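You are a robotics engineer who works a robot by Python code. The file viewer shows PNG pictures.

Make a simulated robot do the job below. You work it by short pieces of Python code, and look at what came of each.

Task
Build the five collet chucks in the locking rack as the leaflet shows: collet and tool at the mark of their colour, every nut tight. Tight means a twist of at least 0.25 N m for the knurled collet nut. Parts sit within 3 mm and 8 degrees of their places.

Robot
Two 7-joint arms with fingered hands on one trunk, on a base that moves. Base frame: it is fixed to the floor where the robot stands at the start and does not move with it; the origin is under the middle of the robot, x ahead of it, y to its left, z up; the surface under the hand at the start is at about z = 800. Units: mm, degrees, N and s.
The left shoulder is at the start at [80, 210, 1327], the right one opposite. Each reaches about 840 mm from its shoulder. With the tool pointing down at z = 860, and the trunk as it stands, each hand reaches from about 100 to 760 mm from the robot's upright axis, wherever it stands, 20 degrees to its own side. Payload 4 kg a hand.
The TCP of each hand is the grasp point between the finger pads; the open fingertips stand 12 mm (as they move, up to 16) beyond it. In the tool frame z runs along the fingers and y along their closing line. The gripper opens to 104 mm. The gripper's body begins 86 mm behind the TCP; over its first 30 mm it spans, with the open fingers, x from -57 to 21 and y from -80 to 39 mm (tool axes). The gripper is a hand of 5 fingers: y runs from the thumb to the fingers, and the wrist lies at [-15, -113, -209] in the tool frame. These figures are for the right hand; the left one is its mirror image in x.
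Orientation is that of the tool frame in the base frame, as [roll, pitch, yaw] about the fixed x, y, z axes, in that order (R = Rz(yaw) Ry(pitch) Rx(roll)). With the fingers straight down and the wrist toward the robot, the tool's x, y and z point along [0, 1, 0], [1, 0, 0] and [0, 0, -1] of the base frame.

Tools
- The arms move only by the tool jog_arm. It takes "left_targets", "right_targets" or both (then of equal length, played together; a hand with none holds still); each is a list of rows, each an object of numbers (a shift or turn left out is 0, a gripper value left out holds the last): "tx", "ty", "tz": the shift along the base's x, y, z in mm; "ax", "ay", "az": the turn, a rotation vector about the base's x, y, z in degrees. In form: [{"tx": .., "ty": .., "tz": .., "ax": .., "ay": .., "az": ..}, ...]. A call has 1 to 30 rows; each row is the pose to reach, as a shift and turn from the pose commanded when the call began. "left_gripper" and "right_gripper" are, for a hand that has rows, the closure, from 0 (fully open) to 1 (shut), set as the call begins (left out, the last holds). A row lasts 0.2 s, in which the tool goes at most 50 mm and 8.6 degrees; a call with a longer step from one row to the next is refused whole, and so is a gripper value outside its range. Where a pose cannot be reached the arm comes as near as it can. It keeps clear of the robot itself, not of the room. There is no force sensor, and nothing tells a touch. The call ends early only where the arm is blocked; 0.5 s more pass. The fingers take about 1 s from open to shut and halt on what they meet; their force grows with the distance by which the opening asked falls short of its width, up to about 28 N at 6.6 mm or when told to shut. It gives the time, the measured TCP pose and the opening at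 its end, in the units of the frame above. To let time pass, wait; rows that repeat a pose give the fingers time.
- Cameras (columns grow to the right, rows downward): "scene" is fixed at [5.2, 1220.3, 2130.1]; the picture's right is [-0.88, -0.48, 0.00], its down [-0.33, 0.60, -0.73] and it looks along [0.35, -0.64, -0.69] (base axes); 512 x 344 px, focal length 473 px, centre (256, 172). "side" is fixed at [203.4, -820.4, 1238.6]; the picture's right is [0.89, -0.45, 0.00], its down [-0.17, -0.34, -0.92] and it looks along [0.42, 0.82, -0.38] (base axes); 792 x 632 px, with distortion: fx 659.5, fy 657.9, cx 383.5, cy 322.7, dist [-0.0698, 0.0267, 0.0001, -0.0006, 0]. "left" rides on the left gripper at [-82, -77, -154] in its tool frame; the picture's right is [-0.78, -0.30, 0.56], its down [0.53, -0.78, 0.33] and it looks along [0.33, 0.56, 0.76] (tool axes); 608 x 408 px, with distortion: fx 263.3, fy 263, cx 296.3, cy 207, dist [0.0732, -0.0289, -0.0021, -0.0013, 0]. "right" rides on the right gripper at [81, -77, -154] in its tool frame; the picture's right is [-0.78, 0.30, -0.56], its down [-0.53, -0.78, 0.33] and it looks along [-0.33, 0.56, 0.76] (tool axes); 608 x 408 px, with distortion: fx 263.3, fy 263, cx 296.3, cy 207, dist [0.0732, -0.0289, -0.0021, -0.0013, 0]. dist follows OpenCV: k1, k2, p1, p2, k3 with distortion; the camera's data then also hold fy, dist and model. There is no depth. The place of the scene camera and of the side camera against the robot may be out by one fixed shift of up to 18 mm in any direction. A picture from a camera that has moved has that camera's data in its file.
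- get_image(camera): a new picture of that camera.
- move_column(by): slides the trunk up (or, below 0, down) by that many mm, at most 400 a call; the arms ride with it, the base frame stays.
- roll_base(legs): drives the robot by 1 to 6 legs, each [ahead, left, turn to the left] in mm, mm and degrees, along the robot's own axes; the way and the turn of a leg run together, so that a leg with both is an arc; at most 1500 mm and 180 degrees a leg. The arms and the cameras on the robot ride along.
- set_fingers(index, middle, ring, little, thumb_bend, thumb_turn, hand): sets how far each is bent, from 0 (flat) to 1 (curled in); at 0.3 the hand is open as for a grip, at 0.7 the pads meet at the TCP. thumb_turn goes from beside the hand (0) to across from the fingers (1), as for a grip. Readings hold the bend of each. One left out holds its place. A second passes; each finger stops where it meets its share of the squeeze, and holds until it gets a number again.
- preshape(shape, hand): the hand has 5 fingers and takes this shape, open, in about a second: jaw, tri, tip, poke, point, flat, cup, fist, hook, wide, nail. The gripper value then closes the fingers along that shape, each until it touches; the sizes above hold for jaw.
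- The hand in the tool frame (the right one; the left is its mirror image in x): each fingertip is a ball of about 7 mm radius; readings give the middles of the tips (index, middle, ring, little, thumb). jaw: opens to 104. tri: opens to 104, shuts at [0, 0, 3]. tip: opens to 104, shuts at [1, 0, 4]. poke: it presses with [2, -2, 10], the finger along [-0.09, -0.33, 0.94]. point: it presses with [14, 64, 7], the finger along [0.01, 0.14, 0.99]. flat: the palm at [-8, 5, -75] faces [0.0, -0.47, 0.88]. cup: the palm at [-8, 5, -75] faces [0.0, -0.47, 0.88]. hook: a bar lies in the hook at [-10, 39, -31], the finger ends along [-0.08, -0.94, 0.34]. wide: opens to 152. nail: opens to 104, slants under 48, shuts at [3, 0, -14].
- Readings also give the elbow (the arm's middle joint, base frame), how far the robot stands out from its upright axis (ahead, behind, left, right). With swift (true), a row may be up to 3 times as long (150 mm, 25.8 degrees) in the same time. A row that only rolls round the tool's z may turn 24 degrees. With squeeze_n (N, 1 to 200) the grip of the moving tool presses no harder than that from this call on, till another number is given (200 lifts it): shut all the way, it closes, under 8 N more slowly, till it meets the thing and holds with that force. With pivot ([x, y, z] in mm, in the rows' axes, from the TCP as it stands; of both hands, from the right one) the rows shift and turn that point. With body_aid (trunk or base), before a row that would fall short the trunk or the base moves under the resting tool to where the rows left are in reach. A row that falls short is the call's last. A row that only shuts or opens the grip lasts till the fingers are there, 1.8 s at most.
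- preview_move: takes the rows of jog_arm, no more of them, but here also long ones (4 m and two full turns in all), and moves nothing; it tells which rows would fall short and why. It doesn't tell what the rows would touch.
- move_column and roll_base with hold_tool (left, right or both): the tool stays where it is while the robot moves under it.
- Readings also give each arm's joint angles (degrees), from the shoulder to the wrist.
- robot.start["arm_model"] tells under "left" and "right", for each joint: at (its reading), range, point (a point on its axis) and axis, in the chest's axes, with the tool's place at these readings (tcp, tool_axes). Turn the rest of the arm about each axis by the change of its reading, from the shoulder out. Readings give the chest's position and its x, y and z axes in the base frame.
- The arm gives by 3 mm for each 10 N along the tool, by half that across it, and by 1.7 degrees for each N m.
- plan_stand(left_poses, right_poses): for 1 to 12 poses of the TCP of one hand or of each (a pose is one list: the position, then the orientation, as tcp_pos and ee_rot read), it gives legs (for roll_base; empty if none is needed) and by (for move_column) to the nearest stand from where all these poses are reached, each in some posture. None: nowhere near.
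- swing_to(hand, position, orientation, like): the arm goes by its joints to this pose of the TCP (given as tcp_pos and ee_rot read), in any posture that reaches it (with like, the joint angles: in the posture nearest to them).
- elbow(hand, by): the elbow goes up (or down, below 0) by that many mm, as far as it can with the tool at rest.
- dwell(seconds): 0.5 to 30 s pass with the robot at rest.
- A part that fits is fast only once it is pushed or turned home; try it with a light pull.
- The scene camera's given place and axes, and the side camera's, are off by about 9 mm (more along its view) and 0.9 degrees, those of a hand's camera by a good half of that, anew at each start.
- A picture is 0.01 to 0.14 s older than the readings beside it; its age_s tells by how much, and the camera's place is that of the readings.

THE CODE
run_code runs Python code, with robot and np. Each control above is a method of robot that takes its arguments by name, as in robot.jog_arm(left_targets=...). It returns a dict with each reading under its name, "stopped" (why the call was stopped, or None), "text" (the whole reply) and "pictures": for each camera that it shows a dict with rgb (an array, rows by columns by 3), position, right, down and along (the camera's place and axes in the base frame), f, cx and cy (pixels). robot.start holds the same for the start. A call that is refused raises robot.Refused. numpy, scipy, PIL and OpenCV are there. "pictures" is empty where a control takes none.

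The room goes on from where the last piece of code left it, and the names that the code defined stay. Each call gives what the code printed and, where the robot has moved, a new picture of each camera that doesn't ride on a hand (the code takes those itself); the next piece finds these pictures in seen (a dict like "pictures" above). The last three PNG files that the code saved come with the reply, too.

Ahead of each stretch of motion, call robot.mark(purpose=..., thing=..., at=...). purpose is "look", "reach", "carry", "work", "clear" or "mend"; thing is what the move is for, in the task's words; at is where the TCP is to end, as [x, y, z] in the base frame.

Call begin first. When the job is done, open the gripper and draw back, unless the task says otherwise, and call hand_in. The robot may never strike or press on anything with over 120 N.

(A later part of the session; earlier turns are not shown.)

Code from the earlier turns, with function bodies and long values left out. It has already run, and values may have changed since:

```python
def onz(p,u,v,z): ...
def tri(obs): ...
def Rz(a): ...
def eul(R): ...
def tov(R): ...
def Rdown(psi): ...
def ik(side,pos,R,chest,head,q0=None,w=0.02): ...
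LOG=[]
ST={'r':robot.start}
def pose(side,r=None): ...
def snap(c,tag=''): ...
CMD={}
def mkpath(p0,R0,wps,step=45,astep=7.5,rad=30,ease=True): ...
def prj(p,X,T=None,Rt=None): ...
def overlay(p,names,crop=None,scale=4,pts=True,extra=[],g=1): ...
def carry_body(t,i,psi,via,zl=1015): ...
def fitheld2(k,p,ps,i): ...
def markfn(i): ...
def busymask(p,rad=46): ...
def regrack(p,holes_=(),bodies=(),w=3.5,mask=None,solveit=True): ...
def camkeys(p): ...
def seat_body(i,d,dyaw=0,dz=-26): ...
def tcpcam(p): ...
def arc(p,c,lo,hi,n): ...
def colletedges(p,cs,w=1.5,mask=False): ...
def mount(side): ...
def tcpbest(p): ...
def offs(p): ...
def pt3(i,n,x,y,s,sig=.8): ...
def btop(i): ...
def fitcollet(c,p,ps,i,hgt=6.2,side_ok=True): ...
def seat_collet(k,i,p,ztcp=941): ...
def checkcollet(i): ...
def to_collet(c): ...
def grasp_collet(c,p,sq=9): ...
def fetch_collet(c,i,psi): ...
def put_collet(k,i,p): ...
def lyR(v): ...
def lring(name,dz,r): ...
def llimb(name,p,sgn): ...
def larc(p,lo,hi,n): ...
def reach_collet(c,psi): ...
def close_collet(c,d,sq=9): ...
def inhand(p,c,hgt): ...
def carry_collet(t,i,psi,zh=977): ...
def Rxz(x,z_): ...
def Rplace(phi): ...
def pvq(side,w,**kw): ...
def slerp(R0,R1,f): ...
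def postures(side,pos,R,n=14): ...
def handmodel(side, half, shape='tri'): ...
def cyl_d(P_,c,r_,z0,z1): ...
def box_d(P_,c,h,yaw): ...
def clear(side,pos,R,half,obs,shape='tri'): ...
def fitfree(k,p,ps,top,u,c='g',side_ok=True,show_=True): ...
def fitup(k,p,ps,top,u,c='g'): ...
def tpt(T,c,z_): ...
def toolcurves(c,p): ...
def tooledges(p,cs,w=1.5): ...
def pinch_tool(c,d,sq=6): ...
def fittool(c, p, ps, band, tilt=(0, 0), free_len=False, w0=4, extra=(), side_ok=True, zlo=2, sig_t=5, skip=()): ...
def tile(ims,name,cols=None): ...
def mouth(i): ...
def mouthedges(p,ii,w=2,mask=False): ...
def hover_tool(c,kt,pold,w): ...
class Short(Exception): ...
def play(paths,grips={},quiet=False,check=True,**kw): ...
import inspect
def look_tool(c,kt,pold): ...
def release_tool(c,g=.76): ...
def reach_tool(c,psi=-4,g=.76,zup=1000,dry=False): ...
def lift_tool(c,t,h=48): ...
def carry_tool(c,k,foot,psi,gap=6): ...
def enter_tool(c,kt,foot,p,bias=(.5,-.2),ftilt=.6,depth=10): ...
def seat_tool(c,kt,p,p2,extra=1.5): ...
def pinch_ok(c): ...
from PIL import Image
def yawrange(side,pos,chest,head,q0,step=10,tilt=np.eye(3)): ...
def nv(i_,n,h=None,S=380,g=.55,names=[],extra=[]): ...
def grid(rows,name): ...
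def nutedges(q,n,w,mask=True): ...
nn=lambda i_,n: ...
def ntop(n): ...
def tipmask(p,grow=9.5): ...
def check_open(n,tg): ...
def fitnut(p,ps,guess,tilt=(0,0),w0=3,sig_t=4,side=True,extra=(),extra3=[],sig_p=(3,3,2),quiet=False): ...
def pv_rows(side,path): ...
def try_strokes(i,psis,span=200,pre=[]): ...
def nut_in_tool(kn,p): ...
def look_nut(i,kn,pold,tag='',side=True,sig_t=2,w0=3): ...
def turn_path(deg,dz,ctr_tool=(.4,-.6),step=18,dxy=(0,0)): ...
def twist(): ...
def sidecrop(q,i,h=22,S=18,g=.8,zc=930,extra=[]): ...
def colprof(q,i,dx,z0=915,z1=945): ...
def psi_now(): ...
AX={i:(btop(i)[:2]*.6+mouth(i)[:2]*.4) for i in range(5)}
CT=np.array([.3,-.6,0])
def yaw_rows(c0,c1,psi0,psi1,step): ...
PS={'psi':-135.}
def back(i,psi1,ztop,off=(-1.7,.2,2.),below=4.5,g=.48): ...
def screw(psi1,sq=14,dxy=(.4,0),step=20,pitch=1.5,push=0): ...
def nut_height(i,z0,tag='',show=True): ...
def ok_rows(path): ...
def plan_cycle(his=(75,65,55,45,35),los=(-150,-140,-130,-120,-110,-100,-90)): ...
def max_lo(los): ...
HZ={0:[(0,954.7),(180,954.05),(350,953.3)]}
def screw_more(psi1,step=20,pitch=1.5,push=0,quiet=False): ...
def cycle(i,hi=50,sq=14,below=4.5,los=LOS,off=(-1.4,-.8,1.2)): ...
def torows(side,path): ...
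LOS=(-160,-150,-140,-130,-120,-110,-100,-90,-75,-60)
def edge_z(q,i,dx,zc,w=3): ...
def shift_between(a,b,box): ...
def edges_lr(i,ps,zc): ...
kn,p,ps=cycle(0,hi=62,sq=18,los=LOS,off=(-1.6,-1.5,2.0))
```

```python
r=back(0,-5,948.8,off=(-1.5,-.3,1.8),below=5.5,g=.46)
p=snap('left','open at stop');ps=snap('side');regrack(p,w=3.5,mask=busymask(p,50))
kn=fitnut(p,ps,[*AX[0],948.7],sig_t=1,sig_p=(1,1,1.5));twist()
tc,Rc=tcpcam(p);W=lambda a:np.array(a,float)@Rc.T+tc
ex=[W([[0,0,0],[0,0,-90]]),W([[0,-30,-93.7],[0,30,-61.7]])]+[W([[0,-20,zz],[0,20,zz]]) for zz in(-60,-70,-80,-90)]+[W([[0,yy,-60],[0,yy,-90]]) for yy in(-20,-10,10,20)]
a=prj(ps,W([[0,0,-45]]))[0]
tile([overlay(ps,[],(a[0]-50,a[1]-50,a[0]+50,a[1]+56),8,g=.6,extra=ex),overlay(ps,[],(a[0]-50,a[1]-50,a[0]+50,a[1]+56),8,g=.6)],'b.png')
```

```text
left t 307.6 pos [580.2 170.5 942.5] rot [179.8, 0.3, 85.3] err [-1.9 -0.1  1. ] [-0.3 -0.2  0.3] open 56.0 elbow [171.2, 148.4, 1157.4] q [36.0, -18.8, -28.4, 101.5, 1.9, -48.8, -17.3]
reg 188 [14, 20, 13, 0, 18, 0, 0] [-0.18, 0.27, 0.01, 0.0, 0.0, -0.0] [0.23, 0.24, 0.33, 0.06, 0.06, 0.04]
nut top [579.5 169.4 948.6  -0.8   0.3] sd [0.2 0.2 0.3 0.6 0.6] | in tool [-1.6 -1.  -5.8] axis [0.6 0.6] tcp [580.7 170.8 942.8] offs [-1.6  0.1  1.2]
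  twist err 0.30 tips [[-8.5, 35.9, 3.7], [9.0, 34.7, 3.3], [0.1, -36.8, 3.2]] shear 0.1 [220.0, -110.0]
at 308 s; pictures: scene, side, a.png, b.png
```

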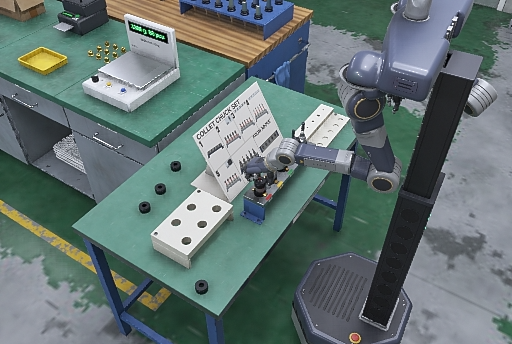

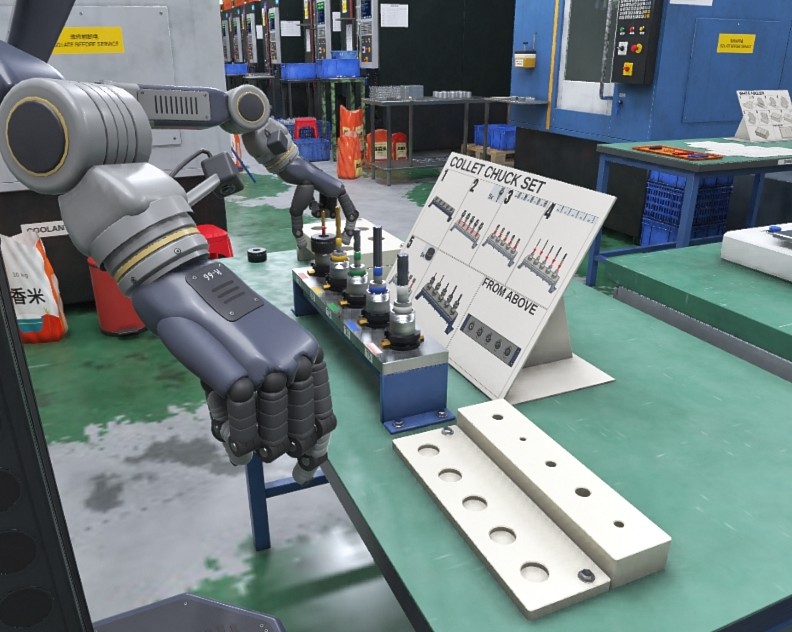

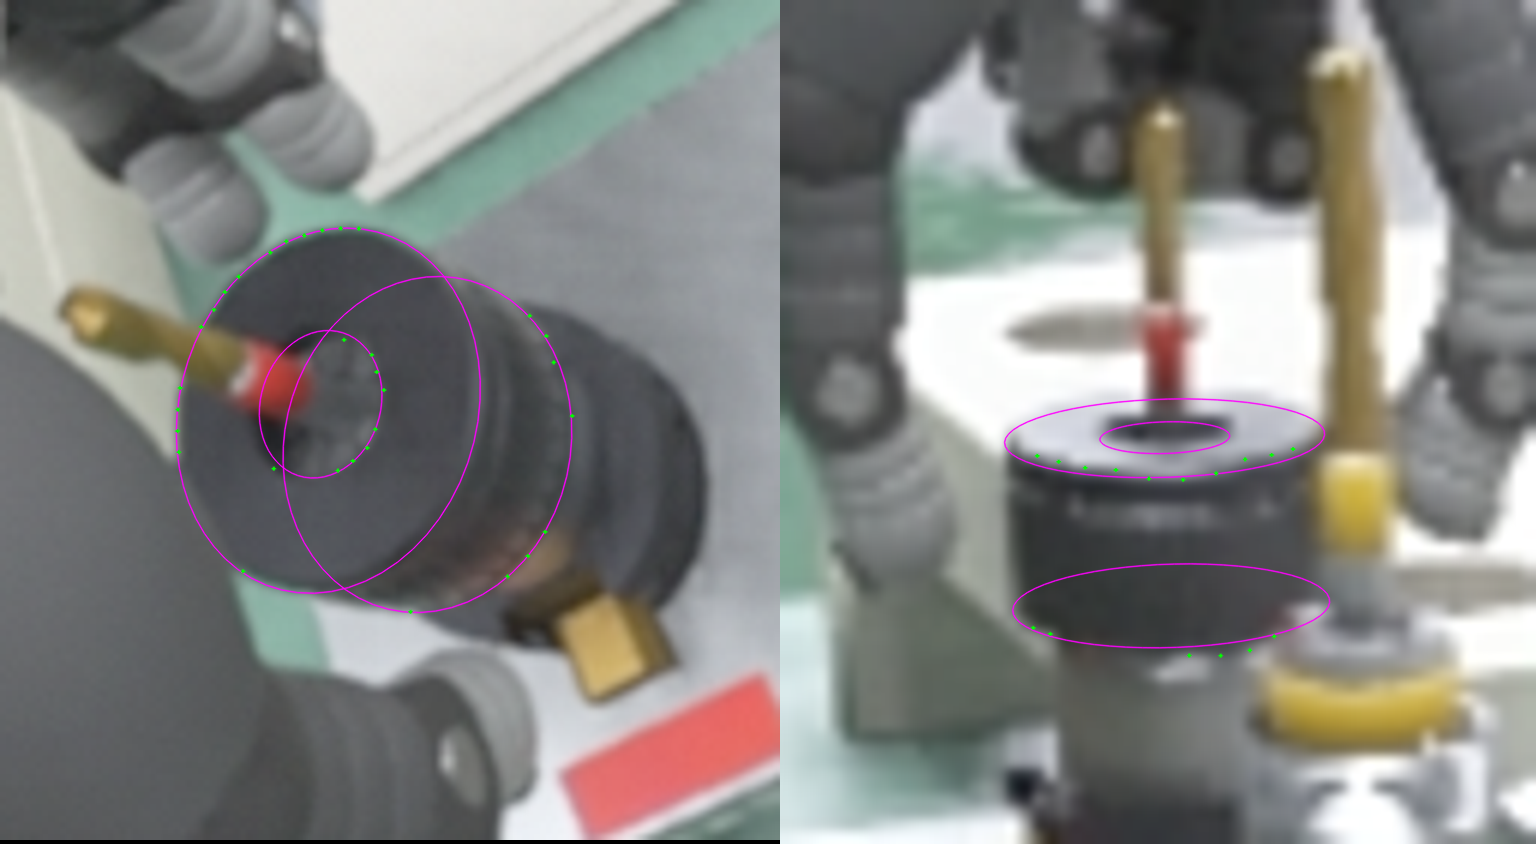

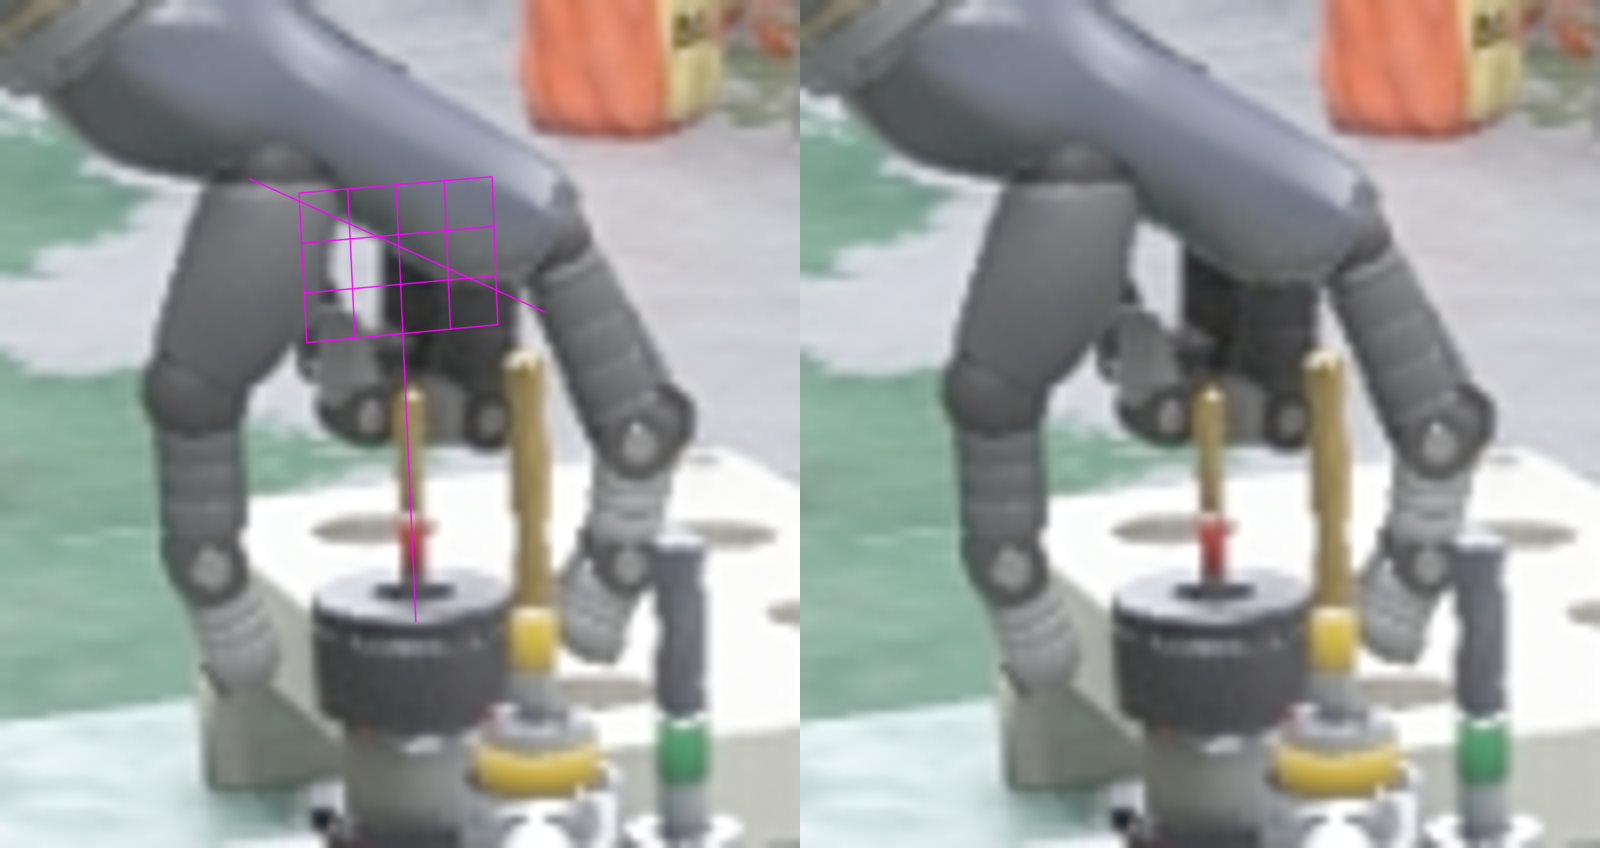

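```python
def feel(tag=''):
    p=snap('left',tag);regrack(p,w=4,mask=busymask(p,50),solveit=False);tc,Rc=tcpcam(p)
    a=tov(Rc@CMD['left'][1].T);ar=tov(pose('left')[1]@CMD['left'][1].T);T=np.array(ST['r']['left_fingertips'])
    sh=T[:2,0].mean()-T[4,0];d=tcpbest(p)-CMD['left'][0]
    print('  feel psi %.0f yaw err cam %.2f read %.2f | tilt'%(PS['psi'],a[2],ar[2]),a[:2].round(2),'offs',d.round(1),'shear %.1f'%sh,'tips',T[[0,1,4],:2].tolist())
    return p,a[2],d,sh
for j in(170,174,176,178,180,182,184,186,188):
    q=LOG[j];print(j,q['tag'],'yaw cam %.2f'%eul(tcpcam(q)[1])[2],'read',q['rd']['left_ee_rot'][2])
e,R=CMD['left']
r=play({'left':[(e+[0,-.6,0],R)]},{'left':1.},squeeze_n=28,quiet=True);f0=feel('shut')
screw_more(PS['psi']-12,step=5,quiet=True);f1=feel('tw12')
```

```text
170 n1 turn1 yaw cam -44.90 read -44.8
174 turn2 yaw cam -14.98 read -14.9
176  yaw cam -10.05 read -10.1
178  yaw cam -10.02 read -10.0
180  yaw cam -70.28 read -70.2
182  yaw cam -70.27 read -70.4
184  yaw cam -69.97 read -70.0
186  yaw cam -69.52 read -69.4
188 open at stop yaw cam 85.20 read 85.3
  feel psi -5 yaw err cam -0.08 read 0.00 | tilt [-0.3 -0.3] offs [-1.6  0.   0.6] shear -0.1 tips [[-10.0, 21.1], [9.0, 22.8], [-0.4, -24.9]]
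  feel psi -17 yaw err cam 0.28 read 0.30 | tilt [ 0.  -0.2] offs [-0.5  1.6  1. ] shear 6.8 tips [[-8.6, 22.2], [9.6, 21.9], [-6.3, -25.3]]
at 311 s; pictures: scene, side
```

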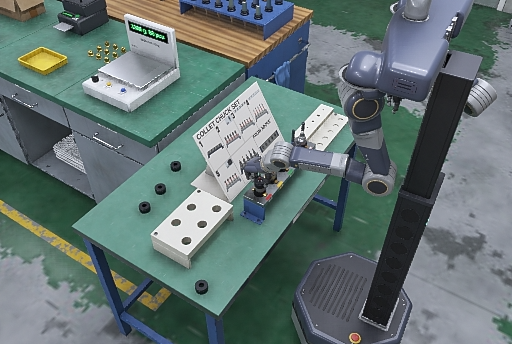

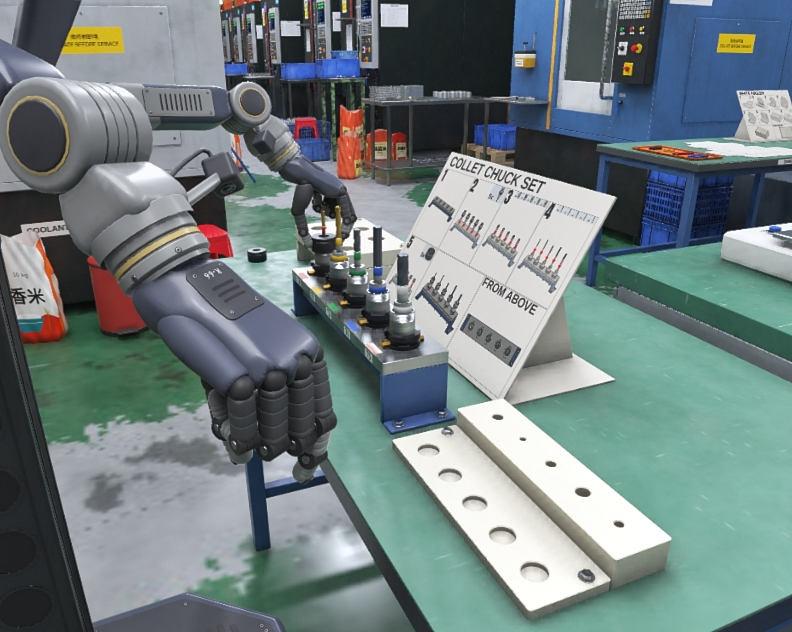

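```python
screw_more(PS['psi']-10,step=5,quiet=True);f2=feel('tw22')
print(ST['r']['left_bend'],ST['r']['left_opening'],ST['r']['left_fingertips'])
tile([overlay(f[0],[],(250,190,380,330),4.8,g=.55) for f in(f0,f1,f2)],'a.png')
```

```text
feel psi -27 yaw err cam 0.86 read 0.90 | tilt [ 0.  -0.2] offs [-0.7  0.5  0.9] shear 6.8 tips [[-8.6, 22.5], [9.0, 20.6], [-6.6, -24.6]]
[0.58, 0.59, 1.0, 1.0, 0.56, 0.98] 29.3 [[-8.6, 22.5, 3.9], [9.0, 20.6, 3.6], [24.9, -4.3, -64.7], [37.0, -5.9, -70.8], [-6.6, -24.6, 2.9]]
at 312 s; pictures: scene, side, a.png
```

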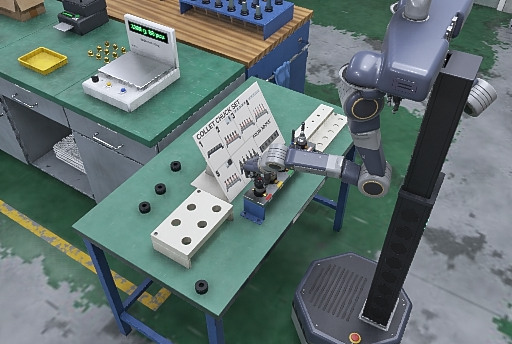

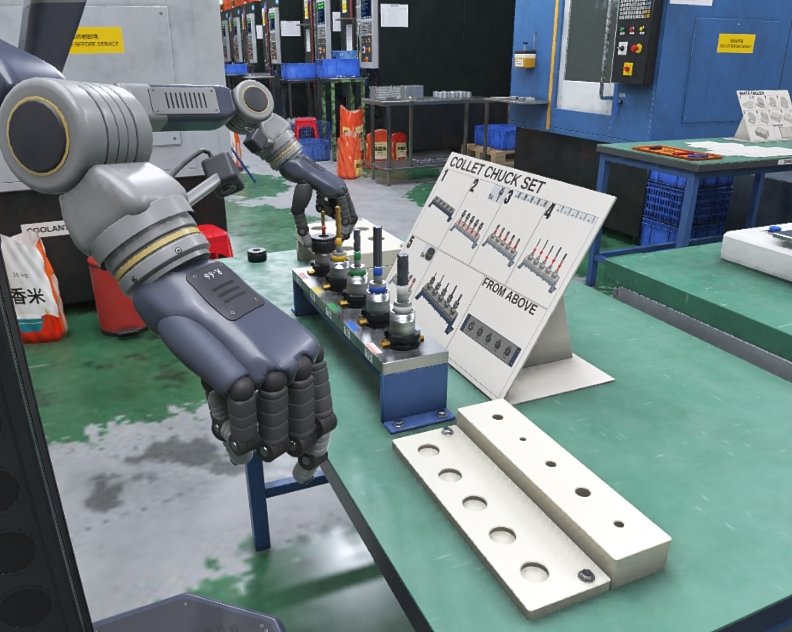

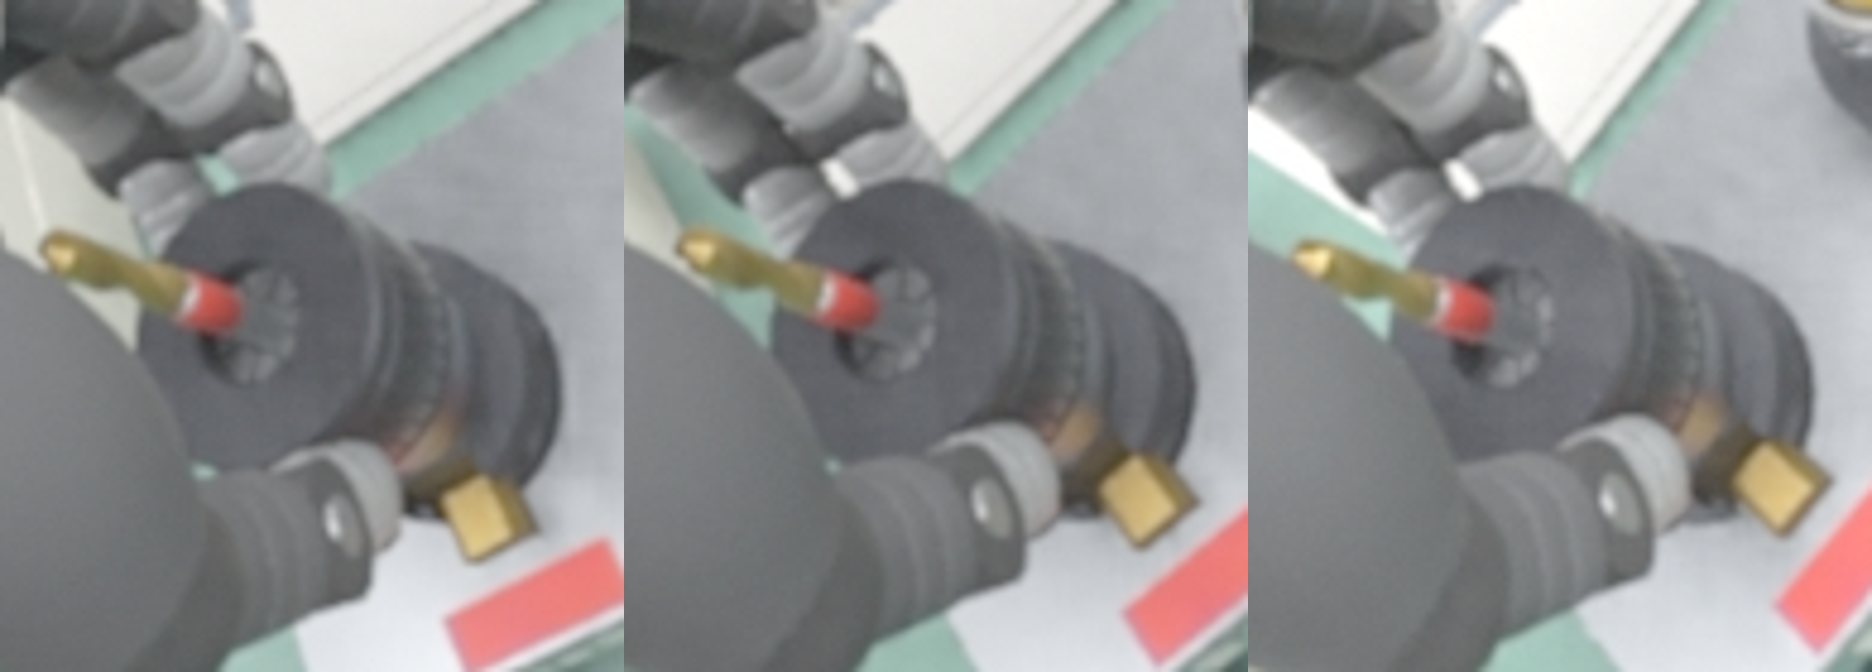

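```python
TOOLTOP={0:990,1:1013,2:998,3:1020,4:1003}
def leave(i,g=.4):
    e,R=CMD['left'];robot.mark(purpose='clear',thing='collet nut',at=[float(e[0]),float(e[1]),float(TOOLTOP[i]+25)])
    return play({'left':[(e,R)]},{'left':g},quiet=True)
tgL=ntop('n2')-[0,0,3.3];R1=Rdown(35);tL=tgL-[-2,-.5,1.5]
e,R=CMD['left']
wl=[([e[0],e[1],1022],None),([570,330,1000],Rdown(5)),([tL[0],tL[1]-10,900],R1),([tL[0],tL[1],tL[2]+30],R1)]
print(pvq('left',wl+[(tL,R1)]))
leave(0)
robot.mark(purpose='reach',thing='collet nut',at=[float(x) for x in tgL])
pa=mkpath(*CMD['left'],wl,rad=22);pa+=mkpath(*pa[-1],[(tL,R1)],step=12,ease=False)
r=play({'left':pa});print(r['left_fingertips'])
p,d=check_open('n2',tgL)
```

```text
every row is in reach
left t 317.8 pos [574.9 565.8 818.5] rot [-179.9, 0.1, 125.0] err [-2.2 -1.2  0.2] [-0.1  0.  -0. ] open 62.5 elbow [322.9, 280.5, 1147.0] q [53.7, 21.3, 3.6, 41.2, 24.6, -30.2, -40.4]
[[-8.5, 38.1, 4.2], [8.3, 37.9, 4.2], [25.6, -6.5, -55.2], [35.9, -8.1, -61.7], [-0.2, -39.3, 3.4]]
[13, 12, 13] [12, 12, 13] [12, 12, 13] pp [ 0.1  0.   0.   0.  -0.  -0. ] cam [575.2 565.7 819.2] to go [-0.   0.7  0.8] in tool [ 0.6  0.4 -0.8]
at 318 s; pictures: scene, side, a.png
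```

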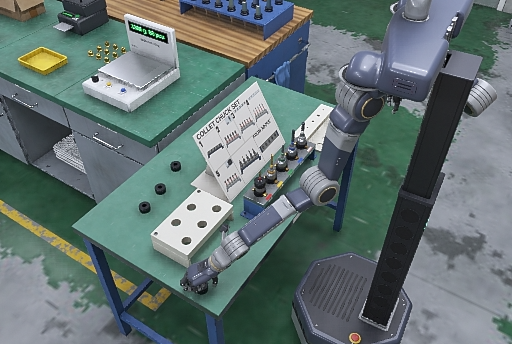

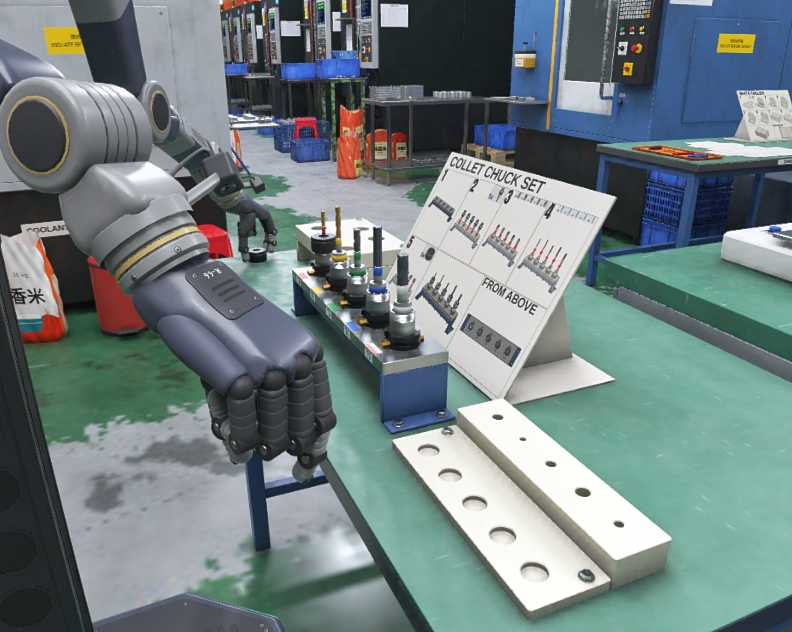

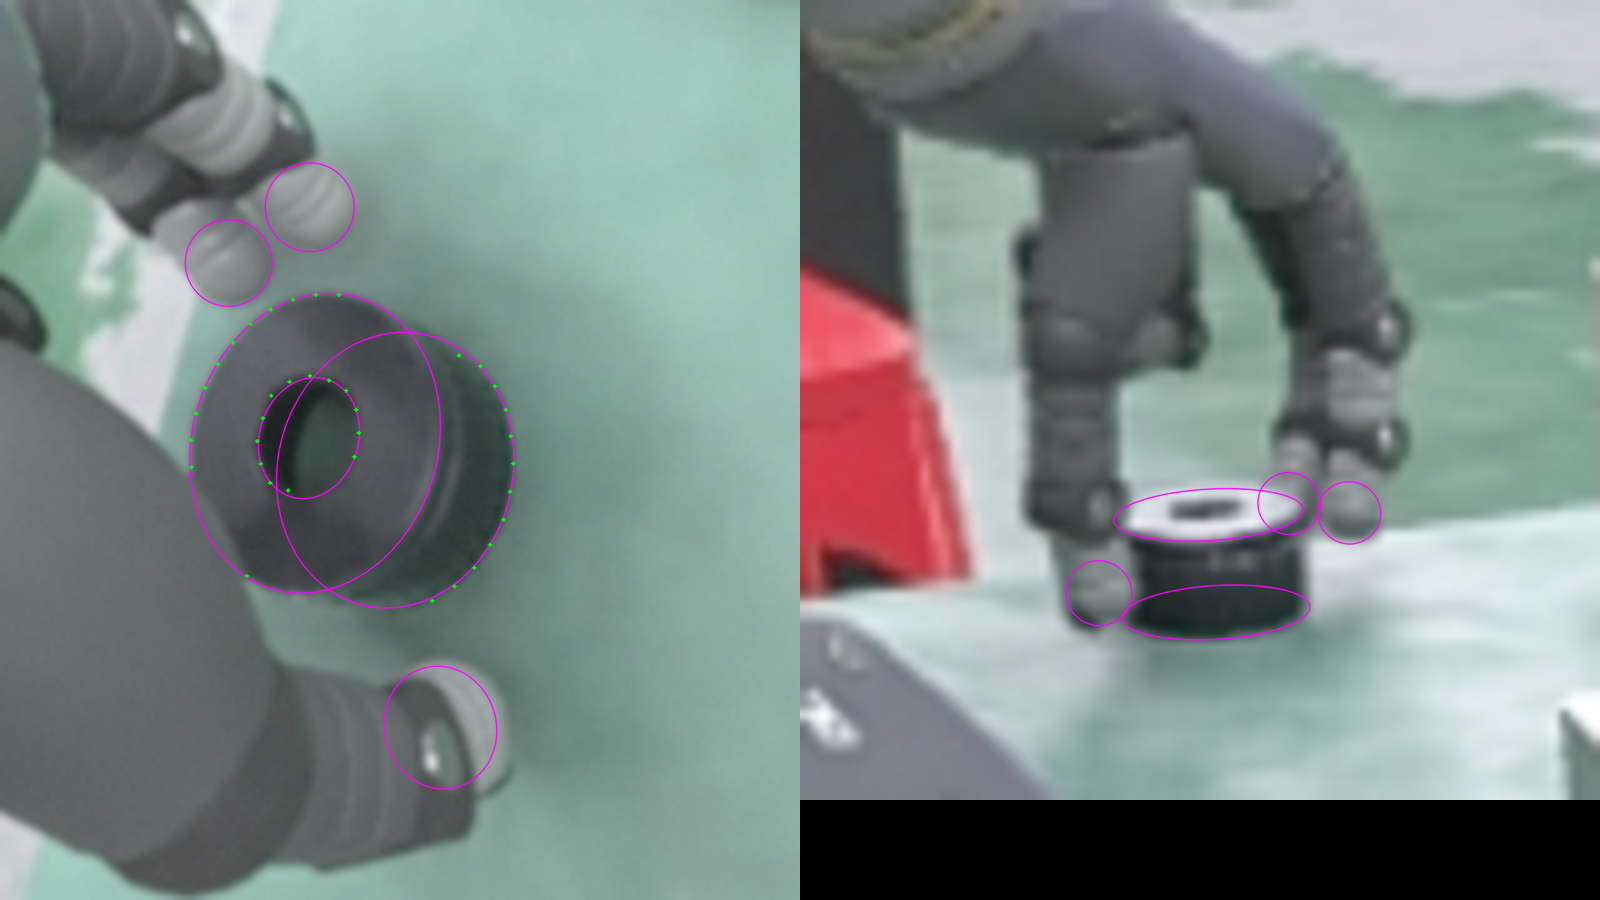

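```python
ims=[np.array(Image.fromarray(LOG[j]['rgb']).resize((912,612),Image.LANCZOS)) for j in(36,15)]
q=LOG[159];ims2=[overlay(q,[],(120,60,330,300),3.2),overlay(LOG[165],[],(420,130,680,420),2.65)]
grid([ims,ims2],'a.png');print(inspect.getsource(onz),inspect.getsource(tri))
```

```text
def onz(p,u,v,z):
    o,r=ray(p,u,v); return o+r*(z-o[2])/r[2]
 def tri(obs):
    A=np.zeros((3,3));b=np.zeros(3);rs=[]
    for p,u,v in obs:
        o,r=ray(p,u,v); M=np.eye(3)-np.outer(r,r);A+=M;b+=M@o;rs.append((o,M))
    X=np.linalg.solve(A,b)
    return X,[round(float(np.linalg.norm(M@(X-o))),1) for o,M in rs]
at 318 s; pictures: a.png
```

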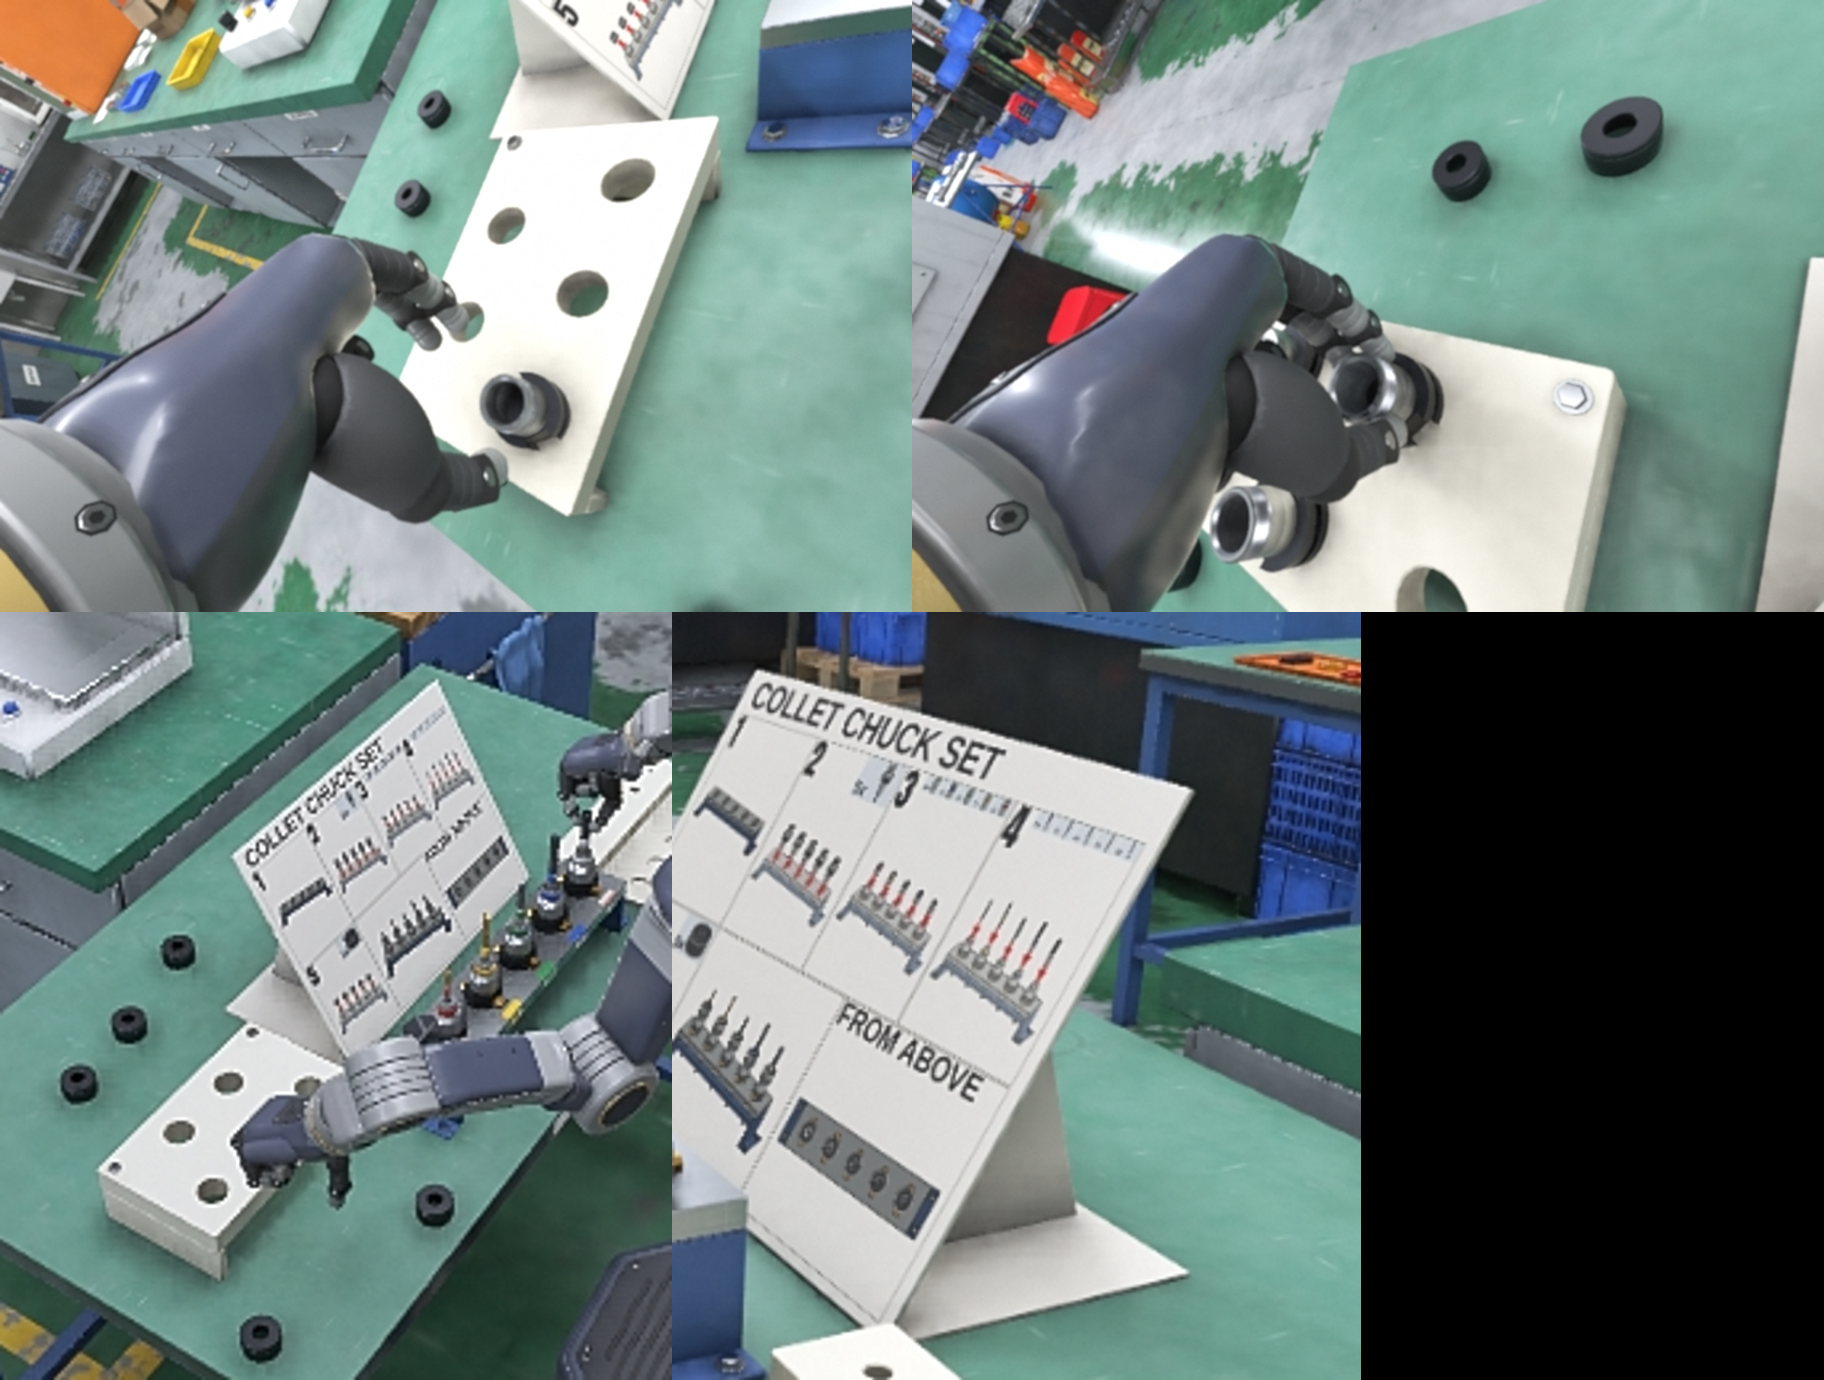

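```python
TL,er=tri([(LOG[165],450.6,151.9),(LOG[159],192.5,135.9),(LOG[99],389.7,71)]);print('TL',TL,er)
TR,er=tri([(LOG[165],420+(1193-672)/2.65,130+(790-612)/2.65),(LOG[159],120+437/3.2,60+(680-612)/3.2)]);print('TR',TR,er)
BLc,er=tri([(LOG[99],668/3,648/3),(LOG[36],665/1.5,118/1.5)]);print('BL',BLc,er)
print('plate',onz(LOG[36],490/1.5,137/1.5,802),onz(LOG[36],522/1.5,72/1.5,802),onz(LOG[165],420+(1187-672)/2.65,130+(1272-612)/2.65,802))
print('stand',onz(LOG[36],500/1.5,130/1.5,879),onz(LOG[36],718/1.5,118/1.5,879),onz(LOG[36],570/1.5,515/1.5,879))
print('table far',onz(LOG[15],(1350-912)/1.5,65/1.5,800),onz(LOG[15],(1545-912)/1.5,0,800))
u1=(TR-TL)/np.linalg.norm(TR-TL);u2=BLc-TL;u2-=u1*(u2@u1);L2=np.linalg.norm(u2);u2/=L2;L1=np.linalg.norm(TR-TL);u3=np.cross(u1,u2)
def leaf_d(W):
    q=(W[:,:3]-TL)@np.c_[u1,u2,u3];d=np.c_[np.maximum(np.maximum(-q[:,0],q[:,0]-L1),0),np.maximum(np.maximum(-q[:,1],q[:,1]-L2),0),np.maximum(np.abs(q[:,2])-4,0)]
    return np.linalg.norm(d,axis=1)
OBF={'leaf':leaf_d,'prop':lambda W:box_d(W,np.array([800,-20,870.]),np.array([70,150,80]),-3.7),'stand':lambda W:box_d(W,np.array([720,390,840.]),np.array([85,140,43]),-3.7)}
def armpts(pts):
    caps=[(pts[1],pts[3],58),(pts[3],pts[5],52),(pts[5],pts[6],48)]
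    return np.array([np.r_[a+(b-a)*t,r_] for a,b,r_ in caps for t in np.linspace(0,1,12)])
def armclear(pts,obs=OBF):
    A=armpts(pts);return {n:round(float((f(A[:,:3])-A[:,3]).min())) for n,f in obs.items()}
for psi in(0,-30,-50,-70,-90):
    print(psi,{n:{a:b[0] for a,b in clear('left',ntop(n)-[0,0,3],Rdown(psi),38,OBF).items()} for n in('n3','n4','n5')})
```

```text
TL [ 838.1  186.6 1066.9] [9.0, 6.4, 9.5]
TR [ 808.4 -242.  1070.7] [6.5, 6.5]
BL [679.5 205.7 814.6] [3.9, 3.9]
plate [865.7 192.1 802. ] [853.5 106.4 802. ] [ 878.5 -222.5  802. ]
stand [788.3 253.7 879. ] [624.5 269.2 879. ] [642.4 522.9 879. ]
table far [1132.   562.3  800. ] [1118.3  343.5  800. ]
0 {'n3': {'leaf': 1.0, 'prop': 10.0, 'stand': 126.0}, 'n4': {'leaf': 46.0, 'prop': 59.0, 'stand': 83.0}, 'n5': {'leaf': 105.0, 'prop': 158.0, 'stand': 72.0}}
-30 {'n3': {'leaf': 25.0, 'prop': 13.0, 'stand': 125.0}, 'n4': {'leaf': 52.0, 'prop': 106.0, 'stand': 94.0}, 'n5': {'leaf': 150.0, 'prop': 209.0, 'stand': 82.0}}
-50 {'n3': {'leaf': 37.0, 'prop': 23.0, 'stand': 135.0}, 'n4': {'leaf': 91.0, 'prop': 140.0, 'stand': 91.0}, 'n5': {'leaf': 191.0, 'prop': 224.0, 'stand': 85.0}}
-70 {'n3': {'leaf': 46.0, 'prop': 56.0, 'stand': 121.0}, 'n4': {'leaf': 131.0, 'prop': 125.0, 'stand': 94.0}, 'n5': {'leaf': 231.0, 'prop': 213.0, 'stand': 88.0}}
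-90 {'n3': {'leaf': 79.0, 'prop': 81.0, 'stand': 127.0}, 'n4': {'leaf': 170.0, 'prop': 115.0, 'stand': 105.0}, 'n5': {'leaf': 232.0, 'prop': 209.0, 'stand': 97.0}}
at 318 s; pictures: none, as the robot has not moved
```

```python
qn=np.array([36.,10,-10,70,10,-60,-40])
def evalstand(x,y,h,zc=1436,psis=dict(n3=-80,n4=-60,n5=-35),ch=(1,2,3,4),yr=True):
    chest=np.array([x,y,zc],float)+Rz(h)@[3,0,0];o={}
    for n,psi in psis.items():
        q,er,pts=ik('left',ntop(n)-[0,0,3],Rdown(psi),chest,h,qn);o[n]=(round(er),int(q[3]),armclear(pts)['leaf'])
    if yr and max(v[0] for v in o.values())<2:
        for i in ch:
            pos=np.array([*AX[i],945.]);q,er,pts=ik('left',pos,Rdown(h-20),chest,h,qn)
            oo=yawrange('left',pos,chest,h,q,step=15,tilt=np.eye(3)) if False else None
            res=[];
            for sg in(1,-1):
                qq=q;a=h-20;cl=999
                for k_ in range(12):
                    q2,er,pts=ik('left',pos,Rdown(a+sg*15),chest,h,qq)
                    if er>2 or np.abs(q2-qq).max()>40: break
                    a+=sg*15;qq=q2;cl=min(cl,armclear(pts)['leaf'])
                res.append((a,cl))
            o[i]=(res[0][0],res[1][0],min(res[0][1],res[1][1]))
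    return o
for st in[(330,200,-40),(380,200,-40),(400,200,-50),(420,200,-40),(400,160,-40),(420,220,-55),(380,220,-55),(400,200,-65)]:
    print(st,evalstand(*st))
```

```text
(330, 200, -40) {'n3': (8, 4, 42), 'n4': (0, 30, 125), 'n5': (0, 38, 180)}
(380, 200, -40) {'n3': (0, 27, 41), 'n4': (0, 46, 122), 'n5': (0, 51, 169), 1: (-45, -195, 110), 2: (-45, -240, 110), 3: (90, -240, 110), 4: (30, -210, 108)}
(400, 200, -50) {'n3': (0, 41, 29), 'n4': (0, 52, 101), 'n5': (0, 54, 140), 1: (-55, -205, 110), 2: (-55, -250, 105), 3: (95, -250, 99), 4: (65, -250, 108)}
(420, 200, -40) {'n3': (0, 41, 43), 'n4': (0, 55, 118), 'n5': (0, 59, 159), 1: (-60, -210, 110), 2: (-60, -240, 97), 3: (75, -240, 109), 4: (30, -210, 108)}
(400, 160, -40) {'n3': (0, 36, 29), 'n4': (0, 48, 104), 'n5': (0, 50, 145), 1: (-60, -210, 110), 2: (-60, -240, 110), 3: (105, -240, 98), 4: (60, -240, 108)}
(420, 220, -55) {'n3': (0, 48, 28), 'n4': (0, 58, 97), 'n5': (0, 58, 131), 1: (-60, -210, 110), 2: (-60, -255, 95), 3: (75, -255, 83), 4: (60, -240, 95)}
(380, 220, -55) {'n3': (0, 36, 29), 'n4': (0, 49, 103), 'n5': (0, 51, 143), 1: (-60, -210, 110), 2: (-45, -255, 109), 3: (60, -255, 110), 4: (60, -240, 108)}
(400, 200, -65) {'n3': (0, 44, 3), 'n4': (0, 49, 71), 'n5': (0, 47, 106), 1: (-70, -250, 100), 2: (-55, -205, 110), 3: (-55, -265, 105), 4: (80, -265, 98)}
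at 318 s; pictures: none, as the robot has not moved
```

```python
def grab_nut(n,d,i,lift=30):
    e,R=CMD['left'];t=e+d*[.8,.8,0]
    r=play({'left':[(t,R)]*2 if np.linalg.norm(d[:2])>1.2 else [(e,R)]},{'left':1.0},squeeze_n=14,quiet=True)
    if np.linalg.norm(d[:2])>1.2: r=play({'left':[CMD['left']]*3},quiet=True)
    T=np.array(r['left_fingertips']);print(T[[0,1,4]].tolist(),r['left_opening'])
    assert 30<r['left_opening']<39 and abs(T[4,0])<2.5
    robot.mark(purpose='carry',thing='collet nut',at=[float(AX[i][0]),float(AX[i][1]),951.])
    p=snap('left',n+' shut');tc,Rc=tcpcam(p)
    return fitnut(p,None,tc+Rc@[0,-.6,-3.4],sig_p=(2,2,1)),p
kn,p=grab_nut('n2',d,1)
e,R=CMD['left']
try_strokes(1,(70,62,50),span=220,pre=[(e+[0,-10,90],R),(np.array([560,330,1030.]),Rdown(40)),(np.array([565,150,1055.]),Rdown(50))])
```

```text
[[-8.1, 21.9, 4.3], [8.6, 23.0, 3.4], [-0.1, -27.5, 3.7]] 33.8
nut top [573.6 565.5 823.   -0.2   0.1] sd [0.2 0.4 0.5 0.8 0.9] | in tool [ 0.7 -1.6 -3.8] axis [0.  0.1] tcp [575.3 565.8 819.2] offs [-1.9 -1.1  0.6]
70 rows before stroke 6 every row is in reach
62 rows before stroke 6 every row is in reach
50 rows before stroke 6 every row is in reach
at 320 s; pictures: scene, side, a.png
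```

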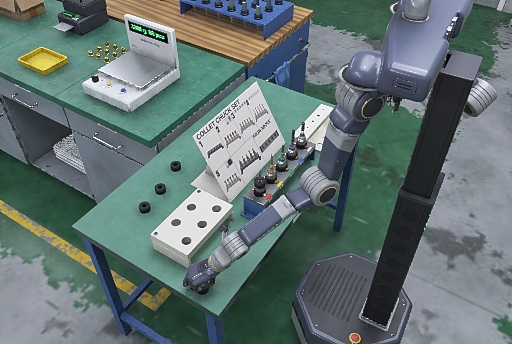

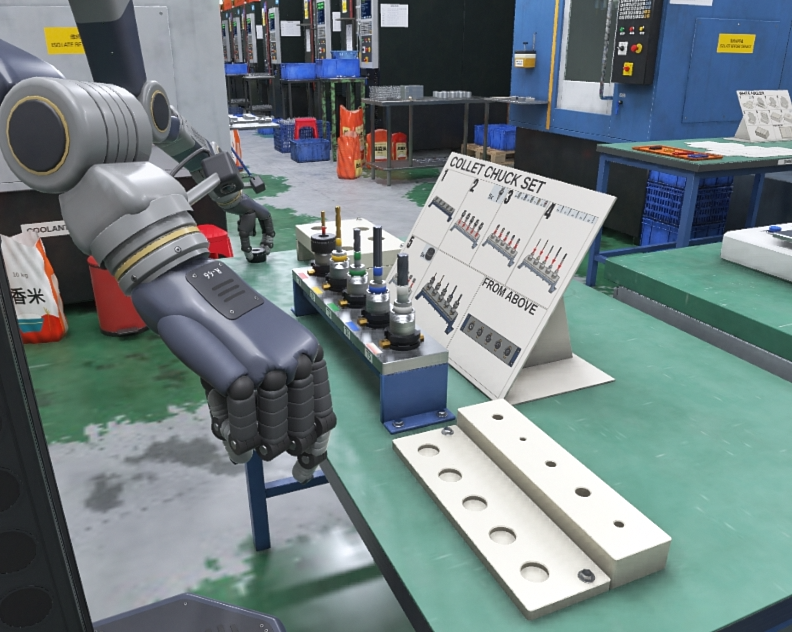

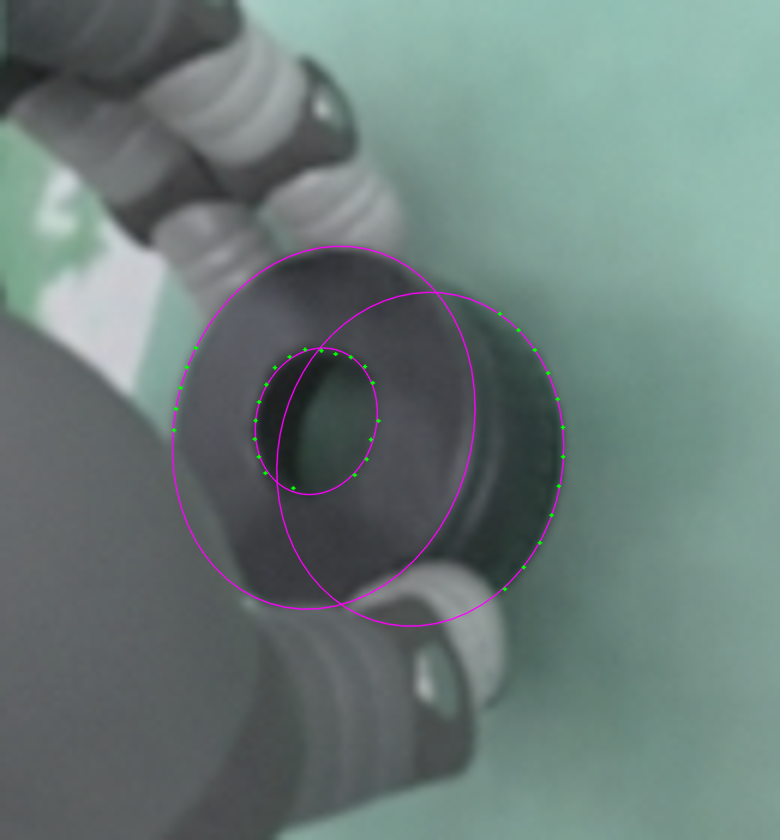

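```python
def hover_pose(i,kn,p,psi,ztop,off=(-1.8,0,1.5)):
    bt,ut=nut_in_tool(kn,p);R1=Rdown(psi);return np.r_[AX[i],ztop]-R1@bt-np.array(off),R1
t,R1=hover_pose(1,kn,p,55,1028)
e,R=CMD['left']
w=[([e[0],e[1],e[2]+40],None),([565,400,980],Rdown(40)),([t[0],t[1]+60,1056],R1),([t[0],t[1],1056],R1),([t[0],t[1],1044],R1)]
pa=mkpath(*CMD['left'],w,rad=22,step=42);pa+=mkpath(*pa[-1],[(t,R1)],step=10,ease=False)
r=play({'left':pa});print(r['left_fingertips']);PS['psi']=55.
kn,p,ps=look_nut(1,kn,p,'n2 over yellow')
```

```text
left t 324.2 pos [ 575.7   91.4 1024. ] rot [179.9, -0.1, 145.1] err [-1.9 -1.7  1.3] [0.1 0.  0.1] open 31.9 elbow [316.2, 226.9, 1140.2] q [1.9, 11.8, -49.9, 96.9, -29.0, -110.2, 92.7]
[[-8.7, 20.7, 4.2], [8.6, 23.0, 3.4], [25.3, -5.2, -64.5], [37.1, -6.0, -70.6], [-0.1, -27.5, 3.7]]
reg 196 [0, 16, 20, 0, 10, 0, 0] [-1.13, 0.08, 0.51, 0.0, 0.04, -0.01] [0.33, 0.32, 0.63, 0.06, 0.06, 0.05]
nut top [ 573.5   90.3 1027.8    0.2   -1.2] sd [0.2 0.3 0.3 0.7 0.7] | in tool [ 1.  -2.2 -3.5] axis [ 1. -1.] tcp [ 575.6   91.5 1024.2] offs [-2.  -1.6  1.4]
bottom [ 574.    90.4 1004.8] - nose top [-0.5 -2.  73.2]
at 324 s; pictures: scene, side, a.png
```

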